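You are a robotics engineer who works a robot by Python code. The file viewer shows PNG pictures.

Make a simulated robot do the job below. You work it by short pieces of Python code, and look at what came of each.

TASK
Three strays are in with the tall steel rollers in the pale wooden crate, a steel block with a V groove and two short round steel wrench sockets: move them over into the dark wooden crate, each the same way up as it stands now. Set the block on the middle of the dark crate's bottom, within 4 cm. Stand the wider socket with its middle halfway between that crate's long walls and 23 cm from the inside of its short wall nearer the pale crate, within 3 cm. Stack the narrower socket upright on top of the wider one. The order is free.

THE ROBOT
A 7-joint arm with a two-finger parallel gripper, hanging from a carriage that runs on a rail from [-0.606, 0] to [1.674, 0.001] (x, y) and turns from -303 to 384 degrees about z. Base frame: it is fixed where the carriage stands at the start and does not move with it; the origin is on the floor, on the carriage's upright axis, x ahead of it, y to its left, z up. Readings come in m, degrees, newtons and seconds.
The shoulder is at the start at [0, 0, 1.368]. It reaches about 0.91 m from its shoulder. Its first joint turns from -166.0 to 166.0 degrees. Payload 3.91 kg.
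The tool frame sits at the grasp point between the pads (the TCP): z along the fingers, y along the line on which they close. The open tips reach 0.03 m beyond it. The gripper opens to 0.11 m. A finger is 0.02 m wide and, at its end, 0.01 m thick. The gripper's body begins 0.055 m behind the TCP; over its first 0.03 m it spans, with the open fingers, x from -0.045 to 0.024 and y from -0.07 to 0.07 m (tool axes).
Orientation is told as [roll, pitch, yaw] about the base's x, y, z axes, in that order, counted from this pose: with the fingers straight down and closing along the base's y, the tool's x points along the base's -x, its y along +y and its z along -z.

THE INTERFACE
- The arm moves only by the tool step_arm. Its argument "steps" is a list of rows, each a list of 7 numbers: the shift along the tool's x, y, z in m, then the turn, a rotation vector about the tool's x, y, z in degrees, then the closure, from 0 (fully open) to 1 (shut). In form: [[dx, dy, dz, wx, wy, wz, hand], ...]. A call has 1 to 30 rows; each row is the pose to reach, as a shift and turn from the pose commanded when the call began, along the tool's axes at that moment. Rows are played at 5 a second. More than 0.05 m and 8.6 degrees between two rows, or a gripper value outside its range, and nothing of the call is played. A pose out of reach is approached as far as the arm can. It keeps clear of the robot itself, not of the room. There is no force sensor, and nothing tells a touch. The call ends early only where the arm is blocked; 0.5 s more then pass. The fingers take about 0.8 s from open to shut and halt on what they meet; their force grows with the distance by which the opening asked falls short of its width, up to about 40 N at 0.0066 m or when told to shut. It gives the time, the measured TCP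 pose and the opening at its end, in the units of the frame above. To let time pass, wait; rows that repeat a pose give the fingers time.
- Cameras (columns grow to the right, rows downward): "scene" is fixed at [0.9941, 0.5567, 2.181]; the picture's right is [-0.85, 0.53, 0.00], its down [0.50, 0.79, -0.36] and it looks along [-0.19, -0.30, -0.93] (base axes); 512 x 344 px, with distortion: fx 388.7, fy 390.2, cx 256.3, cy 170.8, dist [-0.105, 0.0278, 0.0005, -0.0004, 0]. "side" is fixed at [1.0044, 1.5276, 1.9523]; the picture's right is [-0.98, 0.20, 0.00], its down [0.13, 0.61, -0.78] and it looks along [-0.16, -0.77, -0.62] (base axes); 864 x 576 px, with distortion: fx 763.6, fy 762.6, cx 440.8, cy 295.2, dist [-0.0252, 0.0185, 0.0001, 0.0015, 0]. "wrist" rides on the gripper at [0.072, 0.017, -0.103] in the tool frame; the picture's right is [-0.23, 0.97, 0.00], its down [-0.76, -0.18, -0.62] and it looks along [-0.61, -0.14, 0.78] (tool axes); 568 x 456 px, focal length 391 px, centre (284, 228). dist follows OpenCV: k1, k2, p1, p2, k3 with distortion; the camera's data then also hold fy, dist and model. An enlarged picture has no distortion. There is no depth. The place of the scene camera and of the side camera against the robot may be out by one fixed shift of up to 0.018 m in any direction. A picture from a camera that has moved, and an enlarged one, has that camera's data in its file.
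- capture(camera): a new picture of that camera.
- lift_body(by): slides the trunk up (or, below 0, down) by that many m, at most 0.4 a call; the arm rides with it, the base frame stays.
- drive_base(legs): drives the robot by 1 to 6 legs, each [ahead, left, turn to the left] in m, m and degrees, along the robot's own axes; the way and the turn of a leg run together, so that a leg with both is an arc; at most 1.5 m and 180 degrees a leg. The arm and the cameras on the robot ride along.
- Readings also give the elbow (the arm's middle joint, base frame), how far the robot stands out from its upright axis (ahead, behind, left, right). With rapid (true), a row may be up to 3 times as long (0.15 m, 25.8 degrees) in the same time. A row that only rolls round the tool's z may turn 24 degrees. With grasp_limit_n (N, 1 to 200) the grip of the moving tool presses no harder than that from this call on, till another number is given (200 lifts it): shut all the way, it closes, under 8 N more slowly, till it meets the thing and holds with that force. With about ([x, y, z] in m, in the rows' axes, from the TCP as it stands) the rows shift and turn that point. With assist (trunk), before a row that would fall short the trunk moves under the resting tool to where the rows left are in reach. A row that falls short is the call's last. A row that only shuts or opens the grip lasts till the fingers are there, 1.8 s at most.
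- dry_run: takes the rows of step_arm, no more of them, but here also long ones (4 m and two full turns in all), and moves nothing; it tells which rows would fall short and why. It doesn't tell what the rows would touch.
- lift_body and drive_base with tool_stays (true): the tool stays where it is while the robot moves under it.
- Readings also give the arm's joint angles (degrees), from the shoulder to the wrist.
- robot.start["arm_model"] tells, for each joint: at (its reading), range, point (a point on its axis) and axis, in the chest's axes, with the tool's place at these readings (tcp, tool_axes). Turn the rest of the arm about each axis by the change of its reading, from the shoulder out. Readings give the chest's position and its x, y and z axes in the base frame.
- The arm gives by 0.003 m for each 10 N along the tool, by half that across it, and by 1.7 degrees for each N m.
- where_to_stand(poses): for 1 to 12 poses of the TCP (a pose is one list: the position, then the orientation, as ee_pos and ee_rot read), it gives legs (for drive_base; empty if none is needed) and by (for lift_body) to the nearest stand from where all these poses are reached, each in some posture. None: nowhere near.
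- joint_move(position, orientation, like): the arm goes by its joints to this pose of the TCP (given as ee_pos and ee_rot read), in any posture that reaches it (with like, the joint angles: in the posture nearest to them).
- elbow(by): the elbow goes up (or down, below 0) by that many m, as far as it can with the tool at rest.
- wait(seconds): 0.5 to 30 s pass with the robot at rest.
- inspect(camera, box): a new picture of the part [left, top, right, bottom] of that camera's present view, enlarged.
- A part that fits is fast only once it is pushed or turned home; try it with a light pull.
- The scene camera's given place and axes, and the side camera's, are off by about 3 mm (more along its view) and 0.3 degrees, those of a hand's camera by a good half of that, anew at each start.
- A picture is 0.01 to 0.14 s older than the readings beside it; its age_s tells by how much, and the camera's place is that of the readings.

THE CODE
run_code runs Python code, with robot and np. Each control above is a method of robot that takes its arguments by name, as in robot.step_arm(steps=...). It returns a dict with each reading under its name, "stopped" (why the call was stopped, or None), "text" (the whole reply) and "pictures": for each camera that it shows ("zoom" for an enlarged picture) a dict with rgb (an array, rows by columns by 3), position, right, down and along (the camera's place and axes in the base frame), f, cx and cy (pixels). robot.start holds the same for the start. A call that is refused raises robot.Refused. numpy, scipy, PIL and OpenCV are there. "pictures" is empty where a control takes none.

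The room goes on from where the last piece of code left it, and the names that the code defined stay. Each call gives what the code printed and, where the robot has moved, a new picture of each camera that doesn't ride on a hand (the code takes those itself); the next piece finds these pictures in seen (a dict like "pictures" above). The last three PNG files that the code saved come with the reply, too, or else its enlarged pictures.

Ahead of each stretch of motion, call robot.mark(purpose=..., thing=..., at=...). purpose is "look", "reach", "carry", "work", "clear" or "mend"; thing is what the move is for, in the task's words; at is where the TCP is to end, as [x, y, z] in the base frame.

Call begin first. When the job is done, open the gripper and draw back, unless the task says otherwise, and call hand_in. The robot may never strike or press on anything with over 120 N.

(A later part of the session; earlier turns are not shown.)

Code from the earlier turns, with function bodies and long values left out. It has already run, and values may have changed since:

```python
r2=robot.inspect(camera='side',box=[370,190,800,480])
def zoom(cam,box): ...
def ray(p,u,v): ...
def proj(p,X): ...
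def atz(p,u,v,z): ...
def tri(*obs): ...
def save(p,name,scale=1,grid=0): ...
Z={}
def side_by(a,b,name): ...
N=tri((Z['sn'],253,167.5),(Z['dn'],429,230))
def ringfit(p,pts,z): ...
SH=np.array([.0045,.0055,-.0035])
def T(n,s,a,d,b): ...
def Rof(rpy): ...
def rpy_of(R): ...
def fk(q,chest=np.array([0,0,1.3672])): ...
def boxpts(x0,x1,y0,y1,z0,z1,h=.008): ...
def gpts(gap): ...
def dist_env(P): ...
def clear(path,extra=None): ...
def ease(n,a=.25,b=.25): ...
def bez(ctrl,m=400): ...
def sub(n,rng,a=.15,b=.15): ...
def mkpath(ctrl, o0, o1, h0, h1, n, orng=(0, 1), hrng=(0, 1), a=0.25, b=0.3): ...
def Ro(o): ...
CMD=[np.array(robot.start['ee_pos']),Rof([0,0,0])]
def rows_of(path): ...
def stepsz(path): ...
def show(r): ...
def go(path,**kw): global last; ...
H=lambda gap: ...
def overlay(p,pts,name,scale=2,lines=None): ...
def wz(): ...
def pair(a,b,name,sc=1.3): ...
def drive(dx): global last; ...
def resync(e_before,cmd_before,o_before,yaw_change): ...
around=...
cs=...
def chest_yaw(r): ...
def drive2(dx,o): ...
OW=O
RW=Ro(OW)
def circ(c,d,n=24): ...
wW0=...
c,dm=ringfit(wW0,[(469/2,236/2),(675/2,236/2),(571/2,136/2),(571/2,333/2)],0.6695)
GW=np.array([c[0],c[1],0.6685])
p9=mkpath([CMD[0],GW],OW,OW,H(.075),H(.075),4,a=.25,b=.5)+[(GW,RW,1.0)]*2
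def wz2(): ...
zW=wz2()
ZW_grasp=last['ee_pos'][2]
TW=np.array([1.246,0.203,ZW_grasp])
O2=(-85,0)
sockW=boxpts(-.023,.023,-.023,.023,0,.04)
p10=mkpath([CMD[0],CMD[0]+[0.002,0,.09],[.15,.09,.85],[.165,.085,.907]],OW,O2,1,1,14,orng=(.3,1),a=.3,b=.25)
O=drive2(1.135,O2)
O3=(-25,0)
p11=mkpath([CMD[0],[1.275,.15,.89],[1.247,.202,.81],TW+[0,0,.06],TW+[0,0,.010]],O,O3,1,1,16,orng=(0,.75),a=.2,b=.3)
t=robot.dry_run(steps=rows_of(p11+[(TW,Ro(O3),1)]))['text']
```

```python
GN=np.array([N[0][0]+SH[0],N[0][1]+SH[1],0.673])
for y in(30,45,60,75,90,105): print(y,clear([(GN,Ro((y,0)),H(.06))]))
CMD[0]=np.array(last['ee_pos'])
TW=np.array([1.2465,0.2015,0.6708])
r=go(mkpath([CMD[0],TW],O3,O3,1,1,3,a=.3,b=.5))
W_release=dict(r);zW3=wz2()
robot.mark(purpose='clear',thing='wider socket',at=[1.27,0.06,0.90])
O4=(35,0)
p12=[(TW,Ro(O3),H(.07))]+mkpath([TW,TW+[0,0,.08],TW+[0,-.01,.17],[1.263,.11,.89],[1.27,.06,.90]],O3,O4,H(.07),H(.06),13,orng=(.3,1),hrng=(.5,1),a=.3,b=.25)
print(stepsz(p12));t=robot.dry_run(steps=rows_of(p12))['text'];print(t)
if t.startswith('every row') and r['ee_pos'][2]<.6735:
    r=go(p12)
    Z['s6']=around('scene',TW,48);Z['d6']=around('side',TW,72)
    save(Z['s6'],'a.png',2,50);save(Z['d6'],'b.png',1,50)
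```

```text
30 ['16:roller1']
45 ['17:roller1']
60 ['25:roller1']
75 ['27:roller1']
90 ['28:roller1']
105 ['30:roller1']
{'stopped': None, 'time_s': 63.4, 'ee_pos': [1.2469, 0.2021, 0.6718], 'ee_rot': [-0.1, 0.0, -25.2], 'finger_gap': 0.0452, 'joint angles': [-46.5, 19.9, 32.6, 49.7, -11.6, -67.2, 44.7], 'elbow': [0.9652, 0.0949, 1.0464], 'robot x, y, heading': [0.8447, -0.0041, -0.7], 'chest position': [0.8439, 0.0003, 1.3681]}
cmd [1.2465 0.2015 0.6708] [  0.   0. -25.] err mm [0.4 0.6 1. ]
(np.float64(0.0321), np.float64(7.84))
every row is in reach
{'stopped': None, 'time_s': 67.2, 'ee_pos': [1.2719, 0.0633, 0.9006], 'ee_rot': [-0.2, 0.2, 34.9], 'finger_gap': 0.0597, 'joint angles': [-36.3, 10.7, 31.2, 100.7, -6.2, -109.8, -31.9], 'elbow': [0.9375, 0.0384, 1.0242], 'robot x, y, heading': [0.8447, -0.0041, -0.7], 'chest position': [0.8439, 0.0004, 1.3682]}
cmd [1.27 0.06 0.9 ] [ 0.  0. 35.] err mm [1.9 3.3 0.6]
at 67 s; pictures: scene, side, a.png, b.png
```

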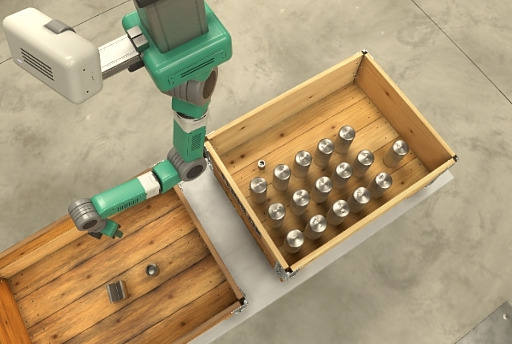

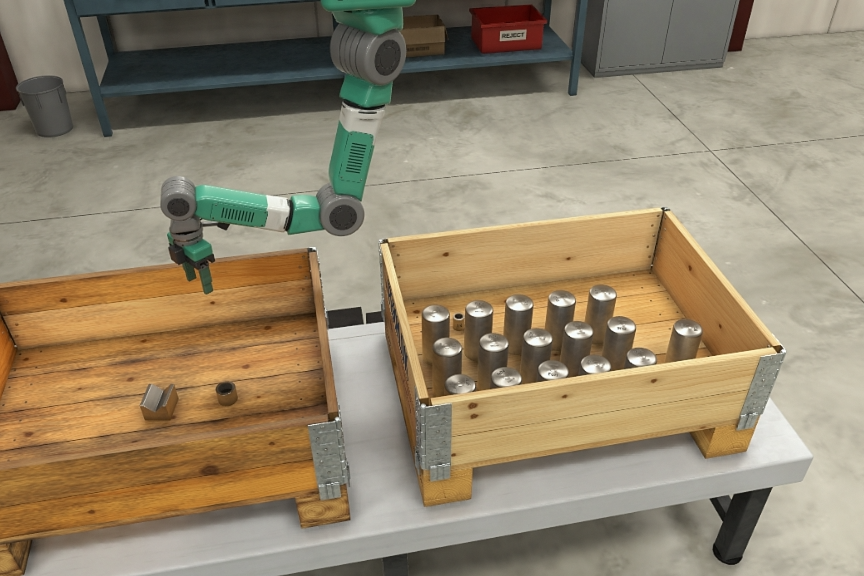

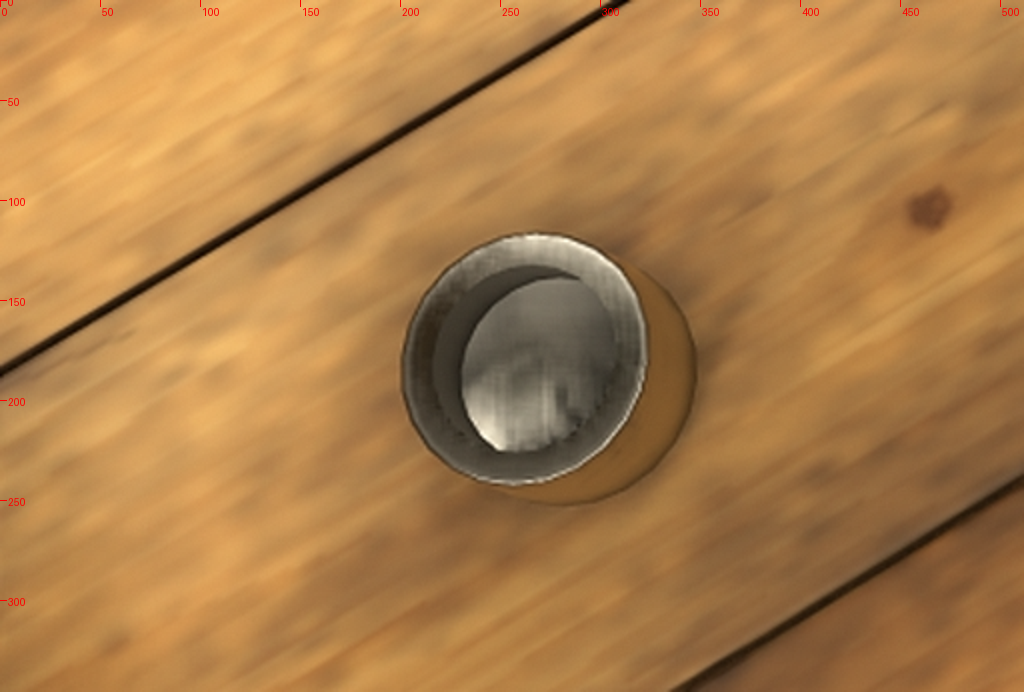

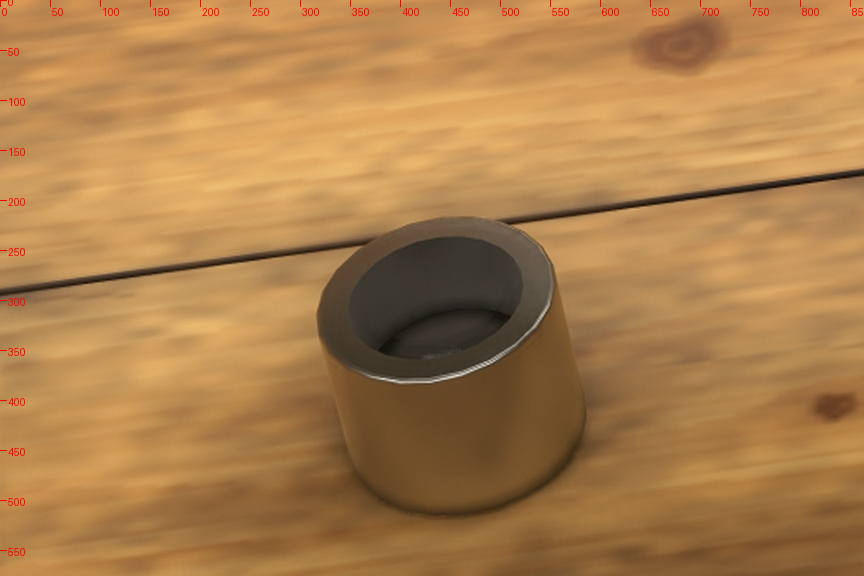

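```python
W2=T('wide top','s6',(261.7,178.7),'d6',(436,298));T('knot','s6',(465,103.5),'d6',(835,406))
robot.mark(purpose='reach',thing='narrower socket',at=GN.round(4).tolist())
CMD[0]=np.array(last['ee_pos'])
O=drive2(-0.61,O4)
ON=(70,0);RN=Ro(ON)
PN=GN+[0,-.001,.06]
p13=mkpath([CMD[0],[.658,.054,.83],PN],O,ON,H(.06),H(.06),9,orng=(0,.7),a=.3,b=.4)
cl=clear(p13);print(stepsz(p13),cl);t=robot.dry_run(steps=rows_of(p13+[(GN,RN,H(.06))]))['text'];print(t)
if t.startswith('every row') and not last['stopped'] and min(int(c.split(':')[0]) for c in cl)>15:
    r=go(p13)
    wN0=robot.capture(camera='wrist')['pictures']['wrist']
    overlay(wN0,np.vstack([circ(N[0]+SH,.0303),circ(N[0]+SH,.021)]),'a.png')
```

```text
wide top [1.2475 0.2038 0.6736] [0.0001, 0.0001]
knot [1.1763 0.2105 0.6353] [0.0001, 0.0001]
{'stopped': None, 'time_s': 70.8, 'ee_pos': [0.6658, 0.0635, 0.9], 'ee_rot': [-0.2, 0.2, 34.9], 'finger_gap': 0.0597, 'joint angles': [-36.4, 10.7, 31.2, 100.7, -6.2, -109.9, -31.8], 'elbow': [0.3301, 0.0417, 1.0253], 'robot x, y, heading': [0.2408, -0.0014, -0.6], 'chest position': [0.2404, -0.0005, 1.3677]}
(np.float64(0.0287), np.float64(6.85)) ['86:roller1', '73:roller1', '54:roller1', '44:roller1', '49:roller1', '48:wall0', '37:roller1', '31:roller1', '30:roller1']
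every row is in reach
{'stopped': None, 'time_s': 73.1, 'ee_pos': [0.6568, 0.0556, 0.7346], 'ee_rot': [-0.2, 0.4, 69.7], 'finger_gap': 0.0597, 'joint angles': [-31.3, 8.2, 27.2, 75.4, -4.2, -82.7, -65.4], 'elbow': [0.3185, 0.0284, 1.0208], 'robot x, y, heading': [0.2404, -0.0014, -0.6], 'chest position': [0.2401, -0.0005, 1.3677]}
cmd [0.6565 0.0575 0.733 ] [ 0.  0. 70.] err mm [ 0.3 -1.9  1.6]
at 73 s; pictures: scene, side, a.png
```

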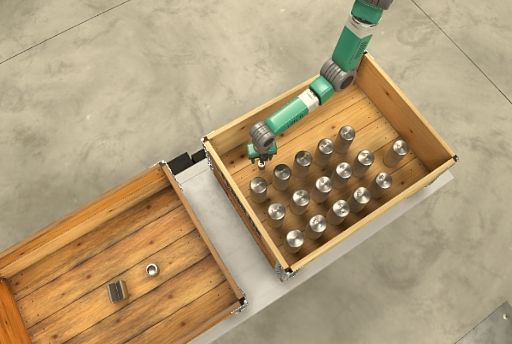

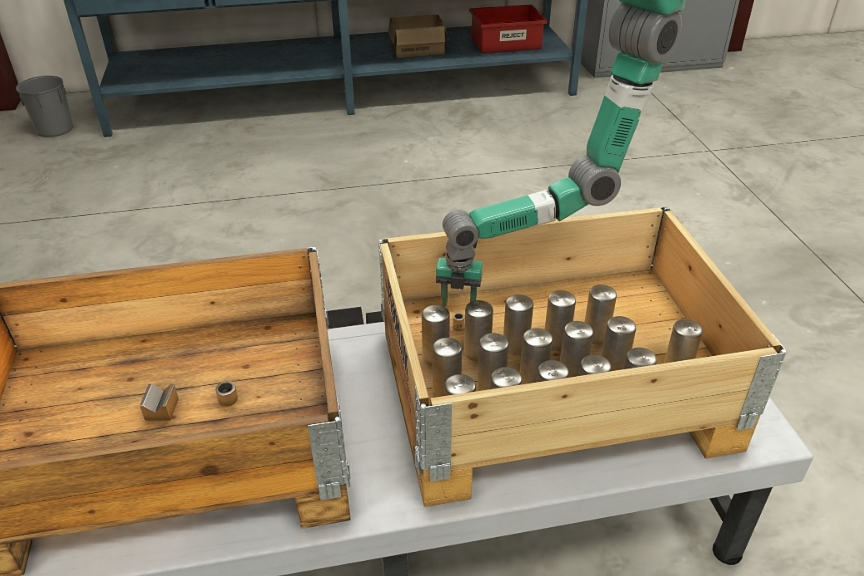

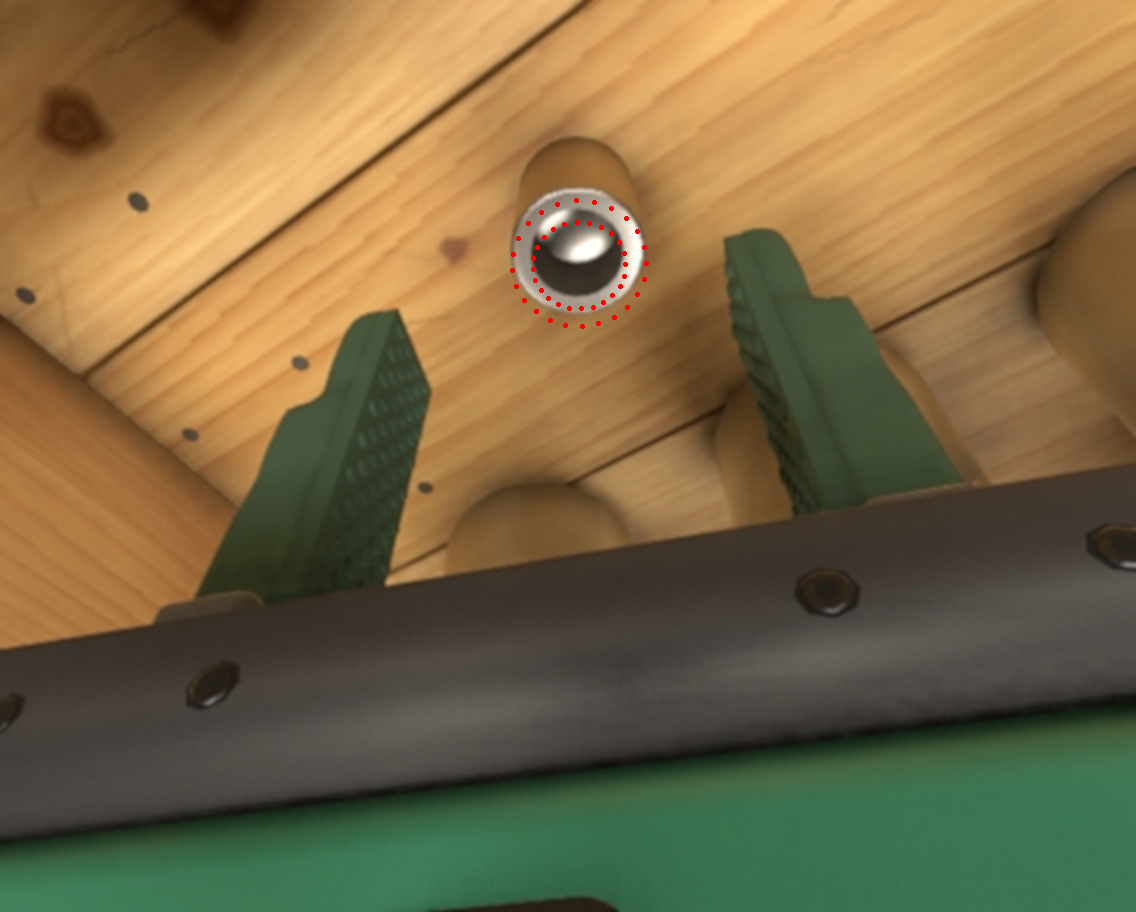

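```python
c,dm=ringfit(wN0,[(513/2,252/2),(645/2,252/2),(579/2,187/2),(579/2,314/2)],0.6718);print(c,dm)
CMD[0]=np.array(last['ee_pos'])
GN=np.array([*(0.6*c+0.4*GN[:2]),0.673])
r=go(mkpath([CMD[0],GN],ON,ON,H(.06),H(.06),4,a=.25,b=.5)+[(GN,RN,1.0)]*2)
N_grasp=dict(r)
zN=wz2();save(zN,'a.png',1.5,50)
```

```text
[0.6548 0.0561] 0.0297
{'stopped': None, 'time_s': 76.0, 'ee_pos': [0.6563, 0.0564, 0.6715], 'ee_rot': [-0.1, 0.4, 69.7], 'finger_gap': 0.0291, 'joint angles': [-28.2, 12.7, 27.3, 58.8, -6.6, -70.2, -66.6], 'elbow': [0.344, 0.0369, 1.0271], 'robot x, y, heading': [0.2404, -0.0014, -0.6], 'chest position': [0.2401, -0.0005, 1.3677]}
cmd [0.6555 0.0571 0.673 ] [ 0.  0. 70.] err mm [ 0.8 -0.7 -1.5]
at 76 s; pictures: scene, side, a.png
```

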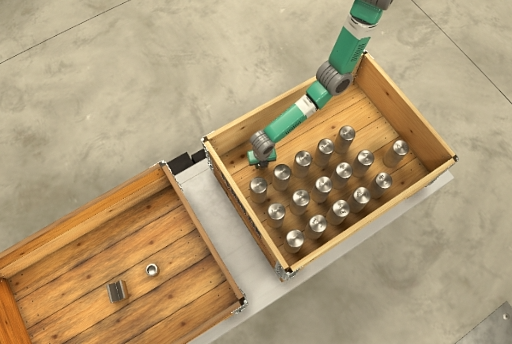

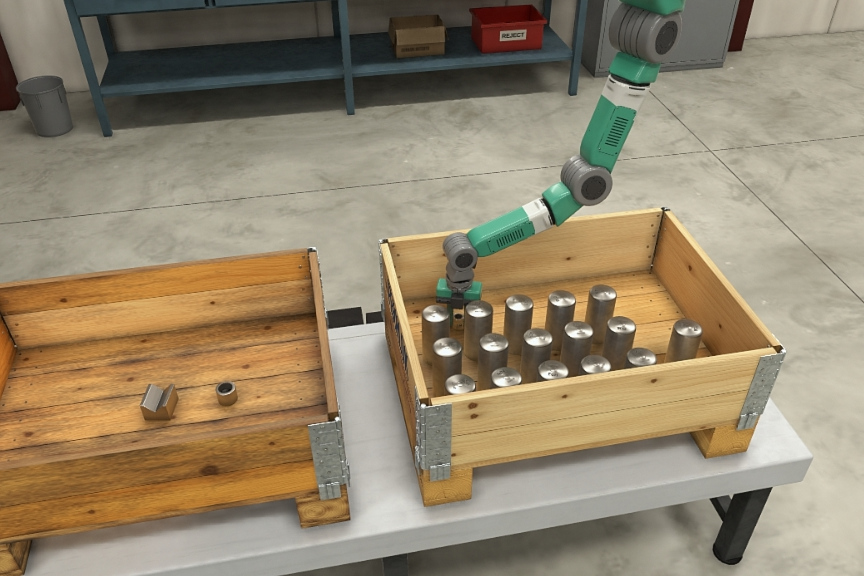

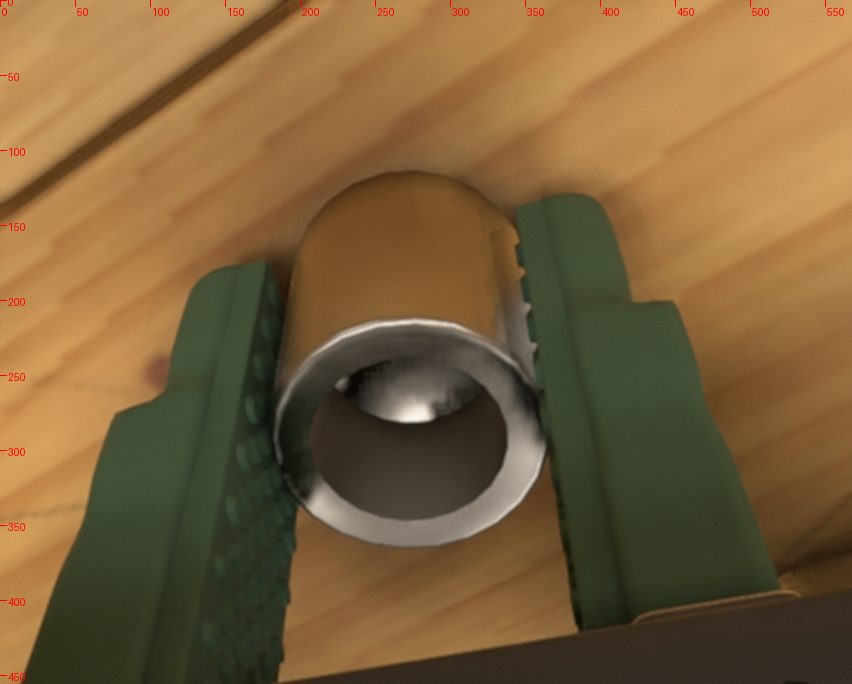

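```python
robot.mark(purpose='carry',thing='narrower socket',at=[1.2465,0.2025,0.71])
CMD[0]=np.array(last['ee_pos'])
O5=(45,0)
sockN=boxpts(-.015,.015,-.015,.015,0,.04)
p14=mkpath([CMD[0],CMD[0]+[0,-.002,.09],[.662,.052,.85],[.675,.06,.907]],ON,O5,1,1,12,orng=(.5,1),a=.3,b=.25)
print(stepsz(p14),clear(p14,(.03,sockN)));t=robot.dry_run(steps=rows_of(p14))['text'];print(t)
if t.startswith('every row'):
    r=go(p14)
    zN1=wz2();pair(zN,zN1,'a.png')
```

```text
(np.float64(0.0272), np.float64(4.9)) ['30:roller1', '30:roller1', '31:roller1', '32:roller1', '42:wall0', '56:wall0', '56:roller1', '60:roller1', '74:roller1', '89:roller1', '99:roller1', '103:roller1']
every row is in reach
{'stopped': None, 'time_s': 78.8, 'ee_pos': [0.676, 0.063, 0.9068], 'ee_rot': [-0.2, 0.3, 44.7], 'finger_gap': 0.0291, 'joint angles': [-34.2, 12.5, 29.8, 99.5, -7.0, -110.3, -42.4], 'elbow': [0.3414, 0.0431, 1.0292], 'robot x, y, heading': [0.2404, -0.0014, -0.6], 'chest position': [0.24, -0.0004, 1.3678]}
cmd [0.675 0.06  0.907] [ 0.  0. 45.] err mm [ 1.   3.  -0.2]
at 79 s; pictures: scene, side, a.png
```

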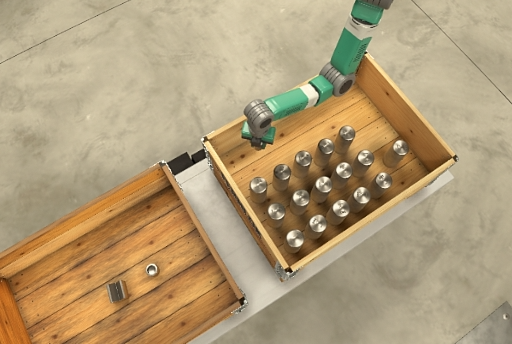

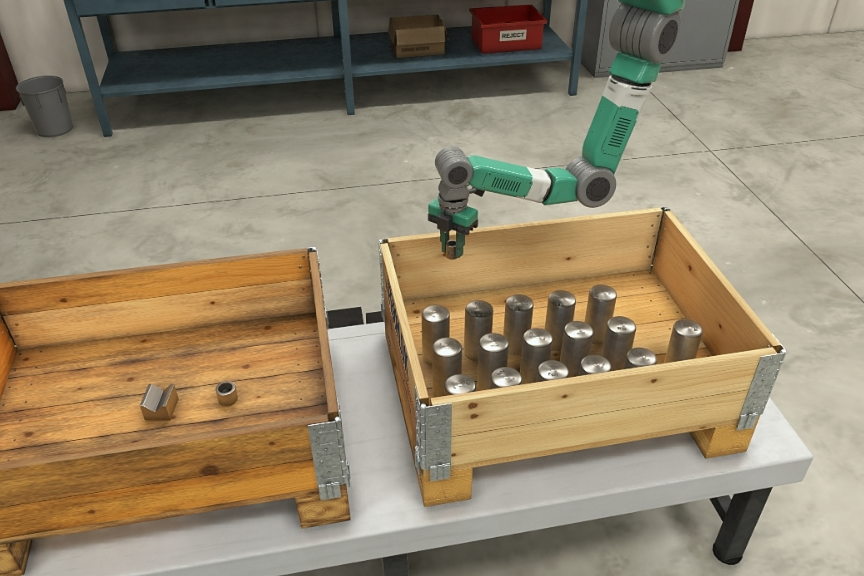

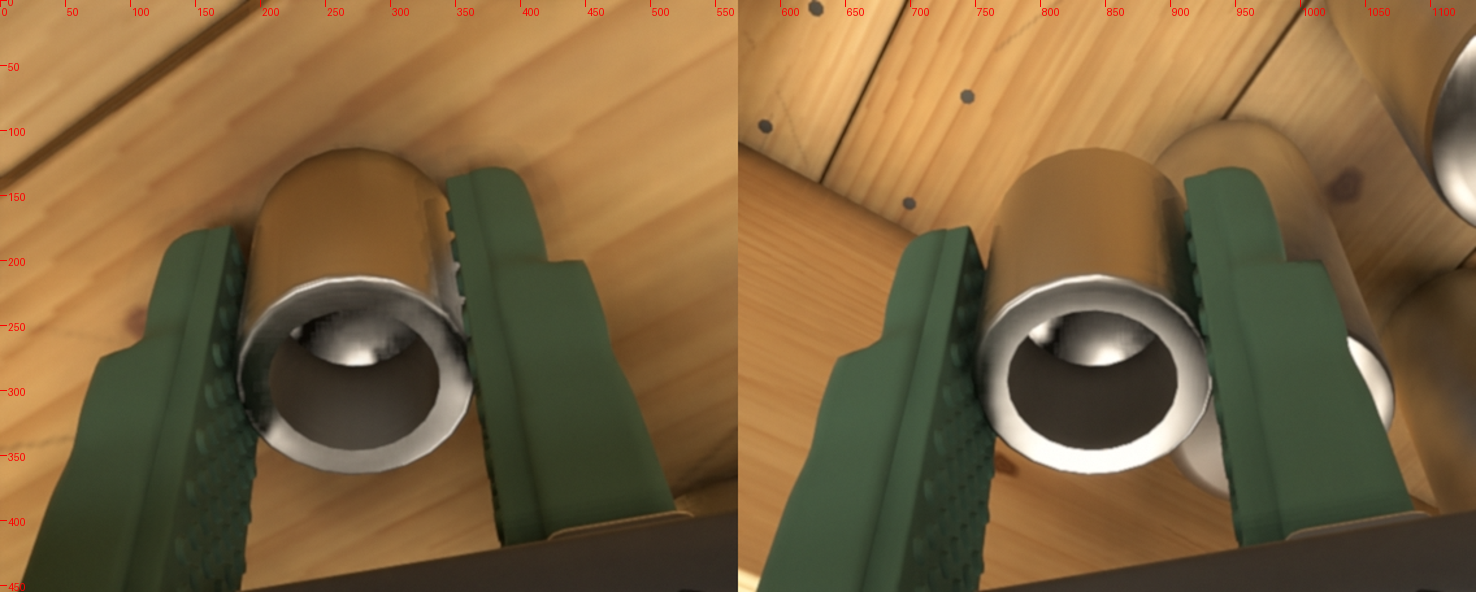

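```python
from scipy.optimize import least_squares
def fitc(p,pts,z,dia):
    P=np.array([atz(p,u,v,z)[:2] for u,v in pts])
    s=least_squares(lambda c:np.linalg.norm(P-c,axis=1)-dia/2,P.mean(0)+0*P[0]);return s.x,np.abs(s.fun).max()
def intool(rd,X): return (Rof(rd['ee_rot']).T@(np.array(X)-np.array(rd['ee_pos'])))
f=lambda L:[(u/1.5,v/1.5) for u,v in L]
# bores (top face)
cw,dw=ringfit(zW3,f([(250,430),(565,422),(405,296),(410,555)]),W_release['ee_pos'][2]-0.0002);print('wide bore',cw,dw,intool(W_release,[*cw,W_release['ee_pos'][2]-.0002]).round(4))
cn,dn=ringfit(zN,f([(311,440),(508,438),(408,358),(410,520)]),0.6728);print('narrow bore',cn,dn,intool(N_grasp,[*cn,.6728]).round(4))
for p,rd,pts,z,dia in[(zW3,W_release,[(402,97),(260,165),(545,160),(320,116),(480,111)],0.6335,.0445),(zN,N_grasp,[(408,171),(320,205),(495,203),(360,180),(455,179)],0.633,.0295)]:
    P=np.array([atz(p,u,v,z)[:2] for u,v in f(pts)])
    s=least_squares(lambda c:np.linalg.norm(P-c,axis=1)-dia/2,np.array(rd['ee_pos'][:2]));print(s.x.round(4),s.fun.round(4),intool(rd,[*s.x,z]).round(4))
CMD[0]=np.array(last['ee_pos'])
O=drive2(0.61,O5)
O6=(10,0)
TN=np.array([1.2468,0.2022,0.7098])
p15=mkpath([CMD[0],[1.27,.14,.895],[1.247,.202,.83],TN+[0,0,.06],TN+[0,0,.012]],O,O6,1,1,15,orng=(0,.65),a=.2,b=.4)
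print(stepsz(p15),clear(p15,(.03,sockN)));t=robot.dry_run(steps=rows_of(p15+[(TN,Ro(O6),1)]))['text'];print(t)
if t.startswith('every row') and not last['stopped'] and last['finger_gap']>.025:
    r=go(p15)
    zN2=wz2();save(zN2,'a.png',1.5,50)
    Z['d7']=around('side',[1.2475,.2038,.68],72)
    save(Z['d7'],'b.png',1,50)
```

```text
wide bore [1.245  0.2039] 0.0326 [0.0025 0.0008 0.0002]
narrow bore [0.6546 0.0537] 0.0203 [ 0.0031  0.0007 -0.0013]
[1.2448 0.2035] [-0.0002  0.0001  0.0001 -0.      0.    ] [0.0025 0.0005 0.0383]
[0.6557 0.055 ] [-0.0002  0.0003  0.0002 -0.0001 -0.0001] [0.0012 0.0001 0.0385]
{'stopped': None, 'time_s': 82.4, 'ee_pos': [1.2822, 0.0698, 0.907], 'ee_rot': [-0.3, 0.3, 45.8], 'finger_gap': 0.0291, 'joint angles': [-34.3, 12.4, 29.7, 99.6, -6.9, -110.3, -42.4], 'elbow': [0.9473, 0.0488, 1.026], 'robot x, y, heading': [0.8431, 0.0028, 0.8], 'chest position': [0.8471, 0.0003, 1.3668]}
(np.float64(0.0247), np.float64(4.24)) ['127:wall4', '136:wall4', '153:wall4', '173:wall4', '189:wall4', '179:wall6', '164:wall6', '149:wall6', '138:wall6', '131:wall6', '129:wall6', '128:wall6', '128:wall6', '128:wall6', '128:wall6']
every row is in reach
{'stopped': None, 'time_s': 86.1, 'ee_pos': [1.2464, 0.2015, 0.7212], 'ee_rot': [-0.1, 0.0, 10.1], 'finger_gap': 0.0291, 'joint angles': [-45.5, 14.2, 26.3, 65.6, -6.5, -78.6, 11.8], 'elbow': [0.941, 0.0754, 1.0334], 'robot x, y, heading': [0.8435, 0.0028, 0.8], 'chest position': [0.8475, 0.0002, 1.3668]}
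cmd [1.2468 0.2022 0.7218] [ 0.  0. 10.] err mm [-0.4 -0.7 -0.6]
at 86 s; pictures: scene, side, a.png, b.png
```

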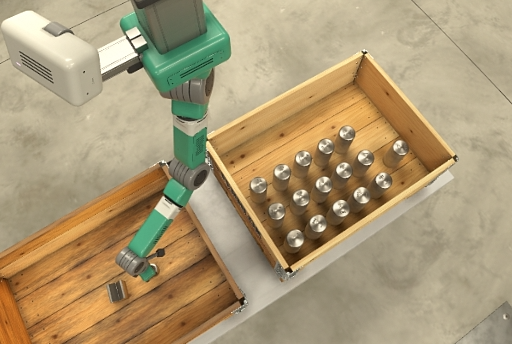

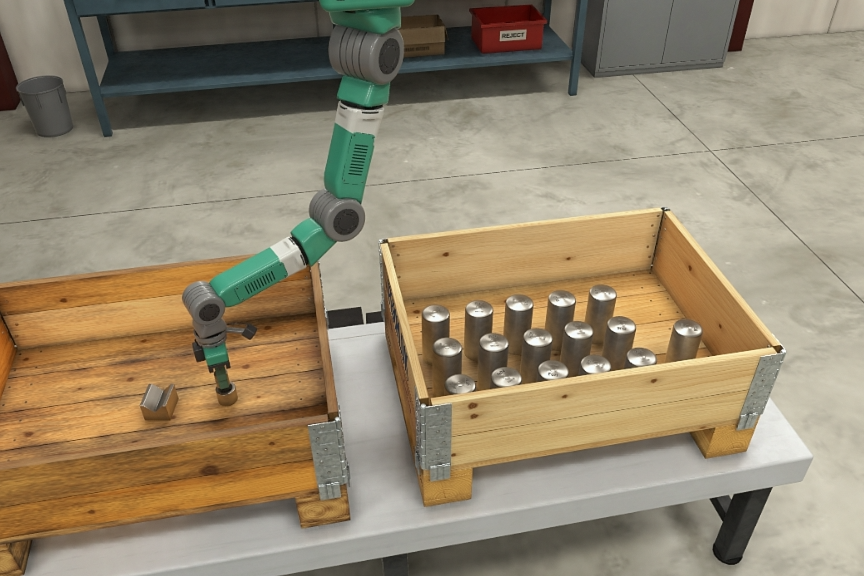

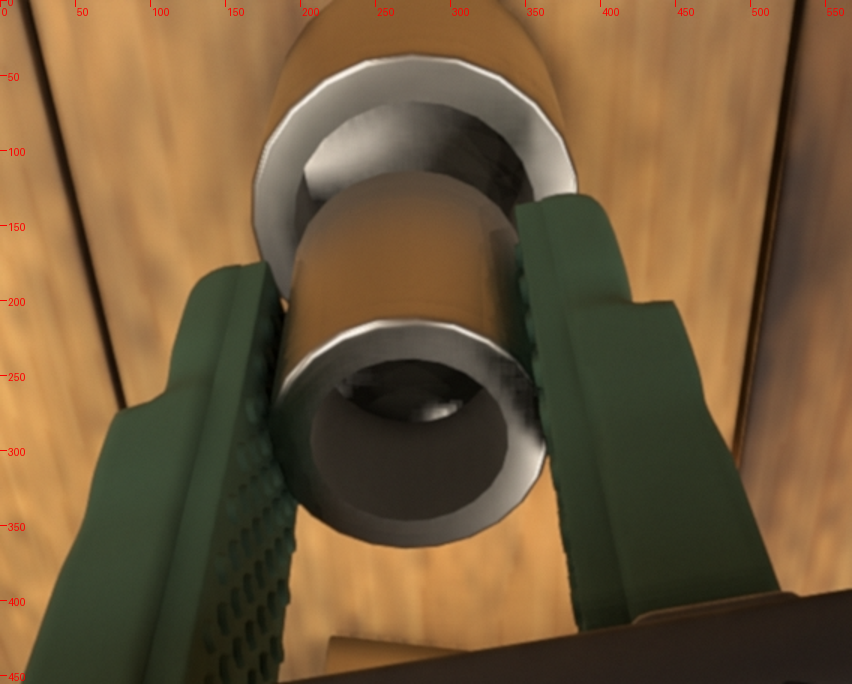

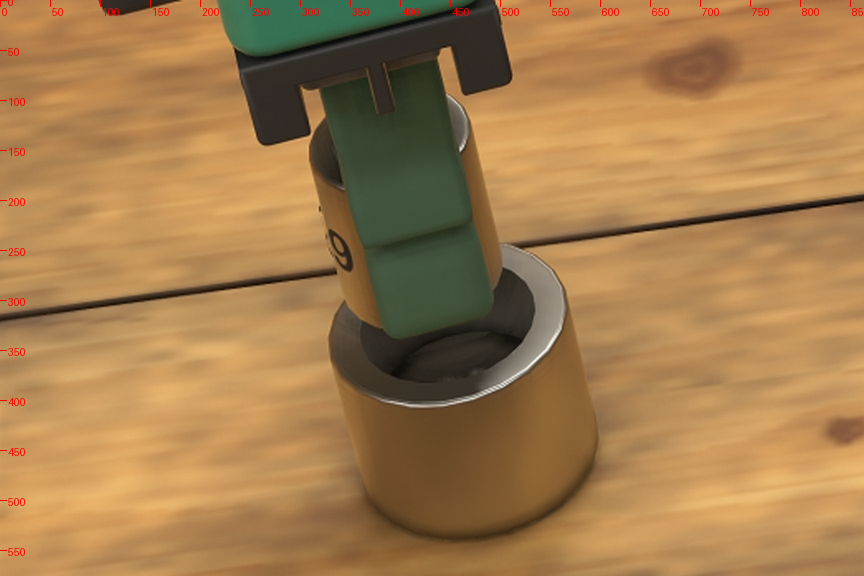

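```python
def axis_offset(zw,wide_pts,narrow_pts,zWt,zNb):
    Pw=np.array([atz(zw,u,v,zWt)[:2] for u,v in f(wide_pts)]);sw=least_squares(lambda c:np.linalg.norm(Pw-c[:2],axis=1)-c[2]/2,[1.246,.203,.045])
    Pn=np.array([atz(zw,u,v,zNb)[:2] for u,v in f(narrow_pts)]);sn=least_squares(lambda c:np.linalg.norm(Pn-c,axis=1)-.0295/2,[1.246,.203])
    print('wide',sw.x.round(4),sw.fun.round(4),'narrow',sn.x.round(4),sn.fun.round(4),'wide-narrow mm',((sw.x[:2]-sn.x)*1000).round(1))
axis_offset(zN2,[(252,205),(578,185),(412,54),(300,106),(520,90),(268,268)],[(408,171),(320,205),(495,203),(360,180),(455,179)],0.6714,last['ee_pos'][2]-.0385)
def lateral(p,uv):
    o,d=ray(p,*uv);n=np.array([-d[1],d[0]]);n/=np.linalg.norm(n);return float(n@((W2-SH)[:2]-o[:2])),n
d=Z['d7']
for nm,l,rr in[('narrow',(333,252),(486,200)),('narrow2',(311,162),(499,255)),('wide',(345,420),(582,365))]:
    a,n=lateral(d,l);b,_=lateral(d,rr);print(nm,round(a*1000,1),round(b*1000,1),'mid',round((a+b)*500,2),'dia',round(abs(a-b)*1000,1),n.round(2))
```

```text
wide [1.2442 0.2022 0.0445] [ 0.0003 -0.      0.0002 -0.0003 -0.     -0.0001] narrow [1.2469 0.201 ] [-0.0002  0.0003  0.0003 -0.0001 -0.0001] wide-narrow mm [-2.6  1.3]
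narrow -17.4 12.5 mid -2.44 dia 29.8 [0.98 0.19]
narrow2 -17.1 12.4 mid -2.36 dia 29.5 [0.98 0.19]
wide -23.1 22.8 mid -0.16 dia 45.8 [0.98 0.19]
at 86 s; pictures: none, as the robot has not moved
```

```python
CMD[0]=np.array(last['ee_pos']);R6=Ro(O6)
c=CMD[0]+[-.0026,.0013,0]
p16=[(np.array([c[0],c[1],z]),R6,1.) for z in(0.718,0.714,0.711,0.7085,0.7068)]
r=go(p16)
zN3=wz2();save(zN3,'a.png',1.5,50)
Z['d8']=around('side',[1.2475,.2038,.68],72)
save(Z['d8'],'b.png',1,50)
```

```text
{'stopped': None, 'time_s': 87.4, 'ee_pos': [1.243, 0.2024, 0.7098], 'ee_rot': [-0.2, 0.2, 9.4], 'finger_gap': 0.0291, 'joint angles': [-45.3, 14.7, 26.1, 62.9, -6.7, -76.6, 12.6], 'elbow': [0.9464, 0.0766, 1.0313], 'robot x, y, heading': [0.8435, 0.0028, 0.8], 'chest position': [0.8475, 0.0002, 1.3669]}
cmd [1.2438 0.2028 0.7068] [ 0.  0. 10.] err mm [-0.8 -0.4  3. ]
at 87 s; pictures: scene, side, a.png, b.png
```

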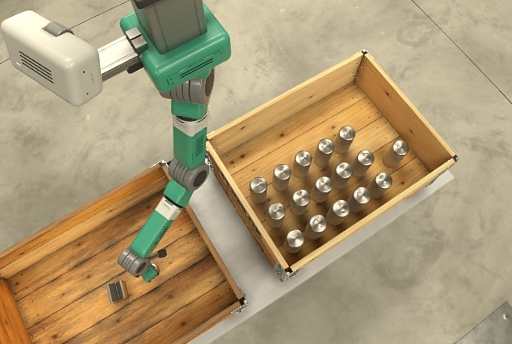

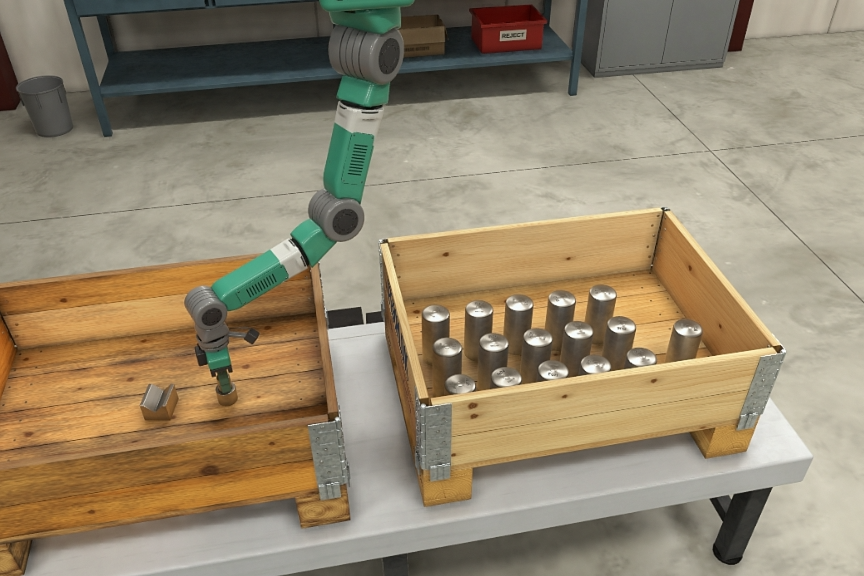

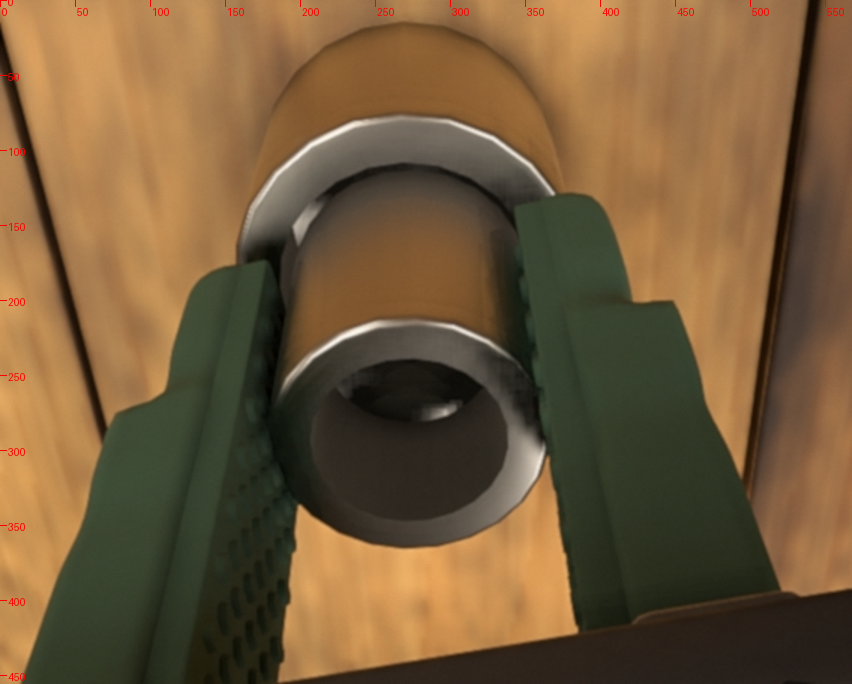

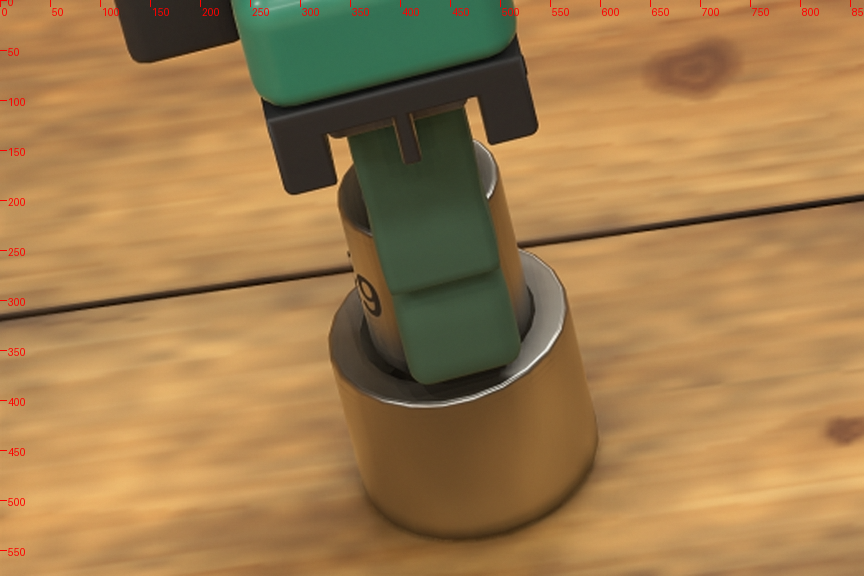

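```python
axis_offset(zN3,[(237,255),(402,114),(300,150),(500,137),(552,188),(260,192)],[(408,171),(320,205),(495,203),(360,180),(455,179)],0.6714,last['ee_pos'][2]-.0385)
r=go([(CMD[0]+[0,0,-.002],R6,1.)])
zN4=wz2();pair(zN3,zN4,'a.png')
```

```text
wide [1.2441 0.2028 0.0445] [ 0.0001  0.     -0.0001  0.0002 -0.0001 -0.    ] narrow [1.2434 0.2029] [-0.0002  0.0003  0.0002 -0.0001 -0.0001] wide-narrow mm [ 0.6 -0.1]
{'stopped': None, 'time_s': 87.8, 'ee_pos': [1.2431, 0.2025, 0.7098], 'ee_rot': [-0.2, 0.2, 9.4], 'finger_gap': 0.0291, 'joint angles': [-45.3, 14.7, 26.1, 62.8, -6.8, -76.6, 12.6], 'elbow': [0.9466, 0.0776, 1.0329], 'robot x, y, heading': [0.8435, 0.0028, 0.8], 'chest position': [0.8474, 0.0002, 1.367]}
cmd [1.2438 0.2028 0.7048] [ 0.  0. 10.] err mm [-0.7 -0.3  5. ]
at 88 s; pictures: scene, side, a.png
```

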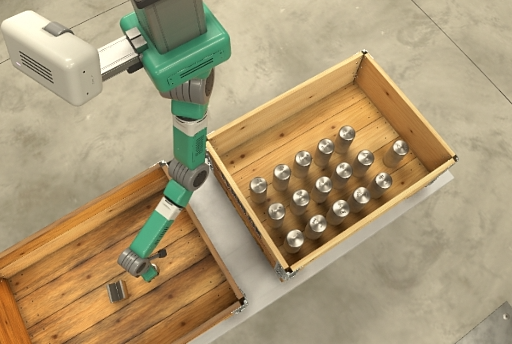

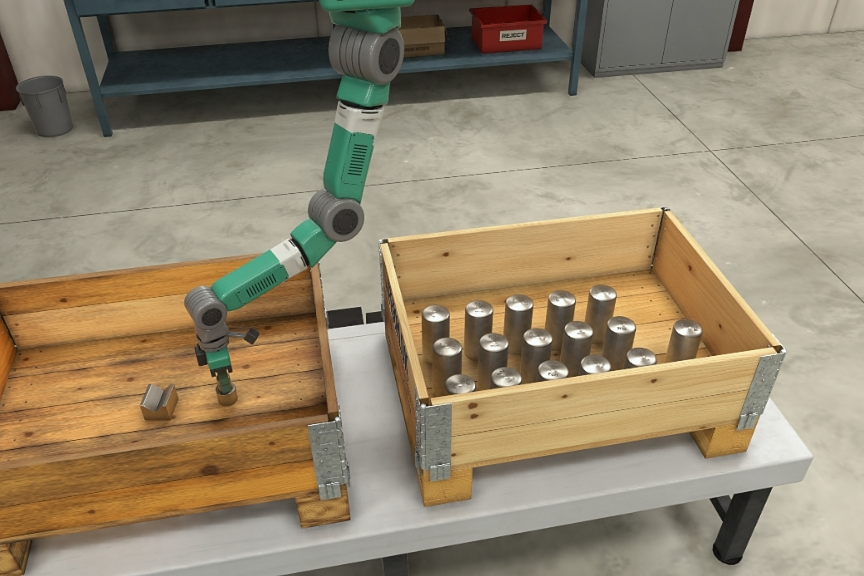

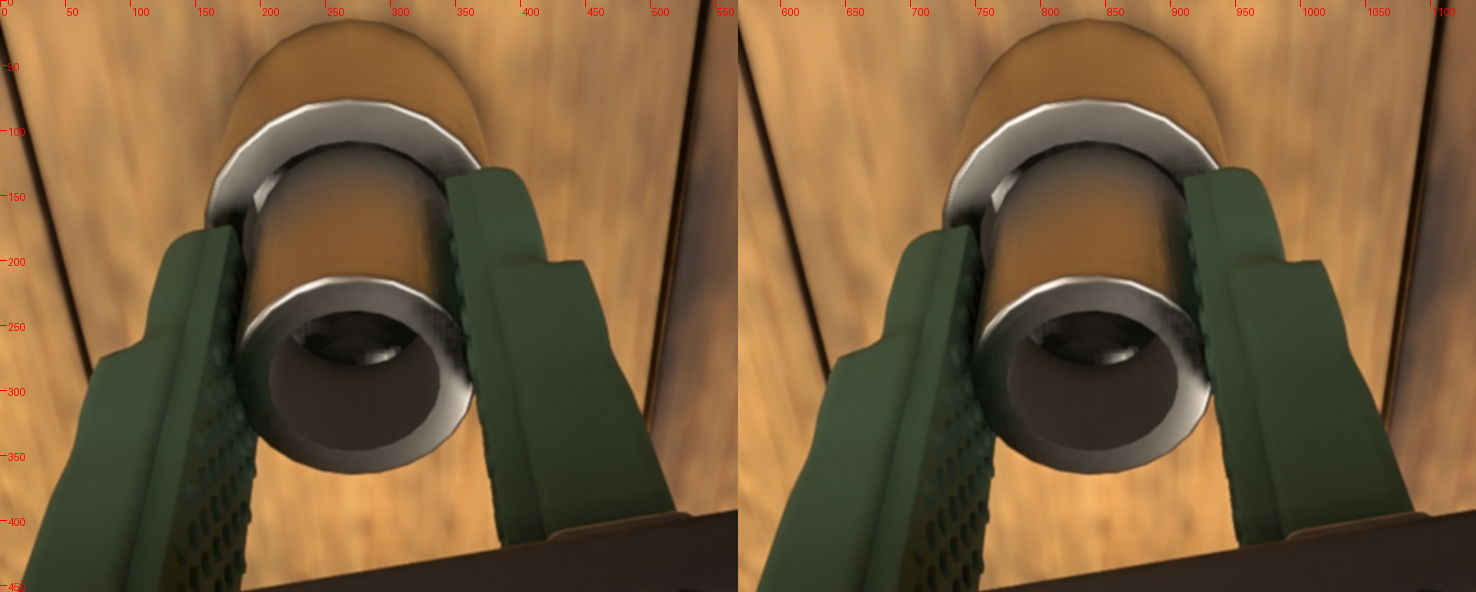

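```python
E=np.array([1.25,0.2,0.92])
robot.mark(purpose='clear',thing='narrower socket',at=E.tolist())
q=np.array([CMD[0][0],CMD[0][1],0.7095])
p17=[(q,R6,1.),(q,R6,H(.065))]+mkpath([q,q+[0,0,.08],q+[0.002,0,.15],E],O6,O6,H(.065),H(.065),10,a=.4,b=.3)
t=robot.dry_run(steps=rows_of(p17))['text'];print(t)
if t.startswith('every row'):
    r=go(p17)
    Z['s9']=around('scene',[1.2475,.2038,.69],48);Z['d9']=around('side',[1.2475,.2038,.68],72)
    save(Z['s9'],'a.png',2,50);save(Z['d9'],'b.png',1,50)
    save(robot.capture(camera='wrist')['pictures']['wrist'],'c.png',1.5)
```

```text
every row is in reach
{'stopped': None, 'time_s': 91.2, 'ee_pos': [1.2503, 0.201, 0.9222], 'ee_rot': [-0.5, -0.1, 9.6], 'finger_gap': 0.065, 'joint angles': [-49.0, 14.4, 27.1, 99.3, -7.6, -112.1, 10.9], 'elbow': [0.9406, 0.0782, 1.0305], 'robot x, y, heading': [0.8435, 0.0028, 0.8], 'chest position': [0.8476, 0.0003, 1.3669]}
cmd [1.25 0.2  0.92] [ 0.  0. 10.] err mm [0.3 1.  2.2]
at 91 s; pictures: scene, side, a.png, b.png, c.png
```

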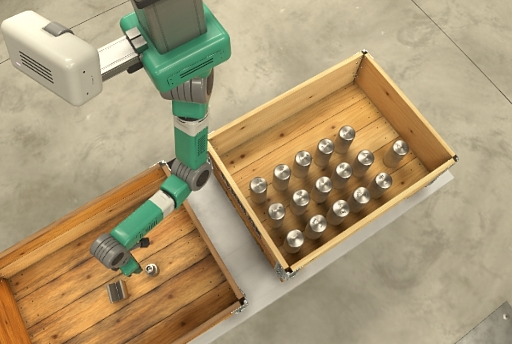

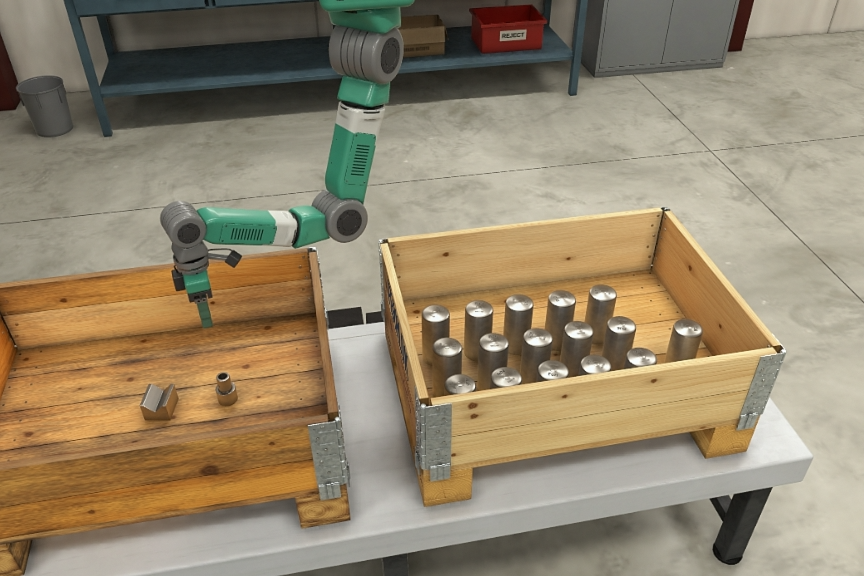

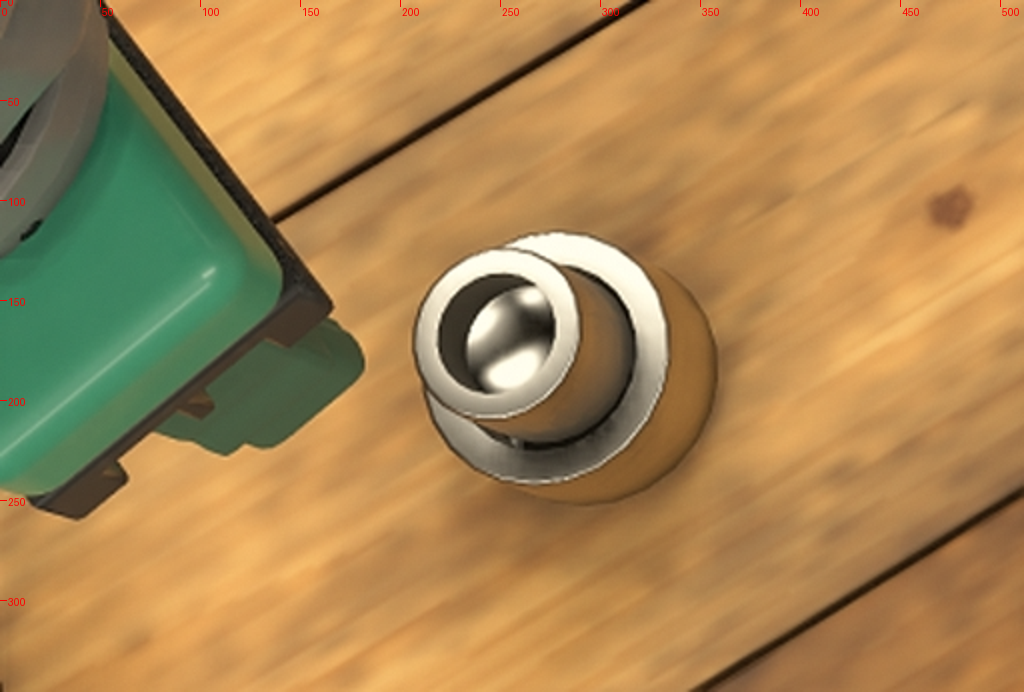

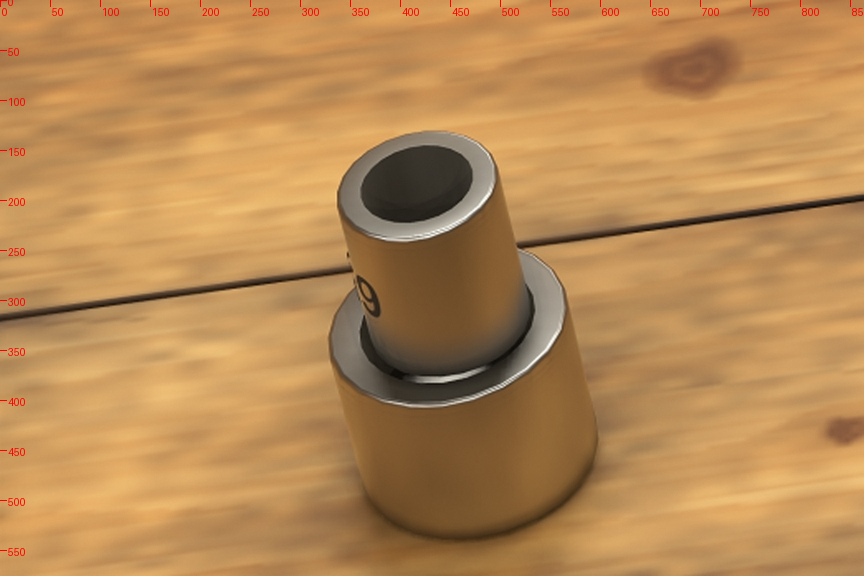

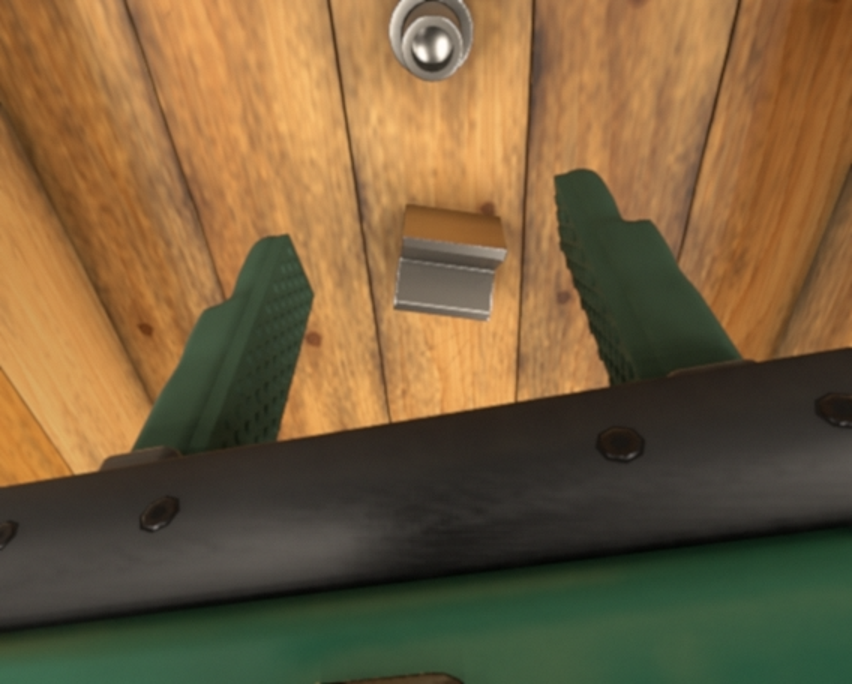

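```python
N2=T('narrow top','s9',(248.5,166.5),'d9',(417,184));W3=T('wide top','s9',(272.5,178.5),'d9',(448,323))
print('wide from short wall',W3[0]-1.0169,'from midline',W3[1]-(0.4852-0.0754)/2,'narrow-wide',(N2-W3).round(4))
print('block from middle',np.mean(cs,0)[:2]-[(1.0169+1.776)/2,(0.4852-0.0754)/2])
a=robot.inspect(camera='side',box=[370,190,800,480])['pictures']['zoom']['rgb'];b=r2['pictures']['zoom']['rgb']
save(np.hstack([b,a]),'a.png',0.9)
save((np.abs(a.astype(int)-b.astype(int))*3).clip(0,255).astype('uint8'),'b.png')
```

```text
narrow top [1.2466 0.2047 0.712 ] [0.0, 0.0]
wide top [1.2475 0.2038 0.6733] [0.0001, 0.0001]
wide from short wall 0.23060000000000014 from midline -0.0011000000000000176 narrow-wide [-0.0009  0.0009  0.0387]
block from middle [0.002225 0.00235 ]
at 91 s; pictures: a.png, b.png
```

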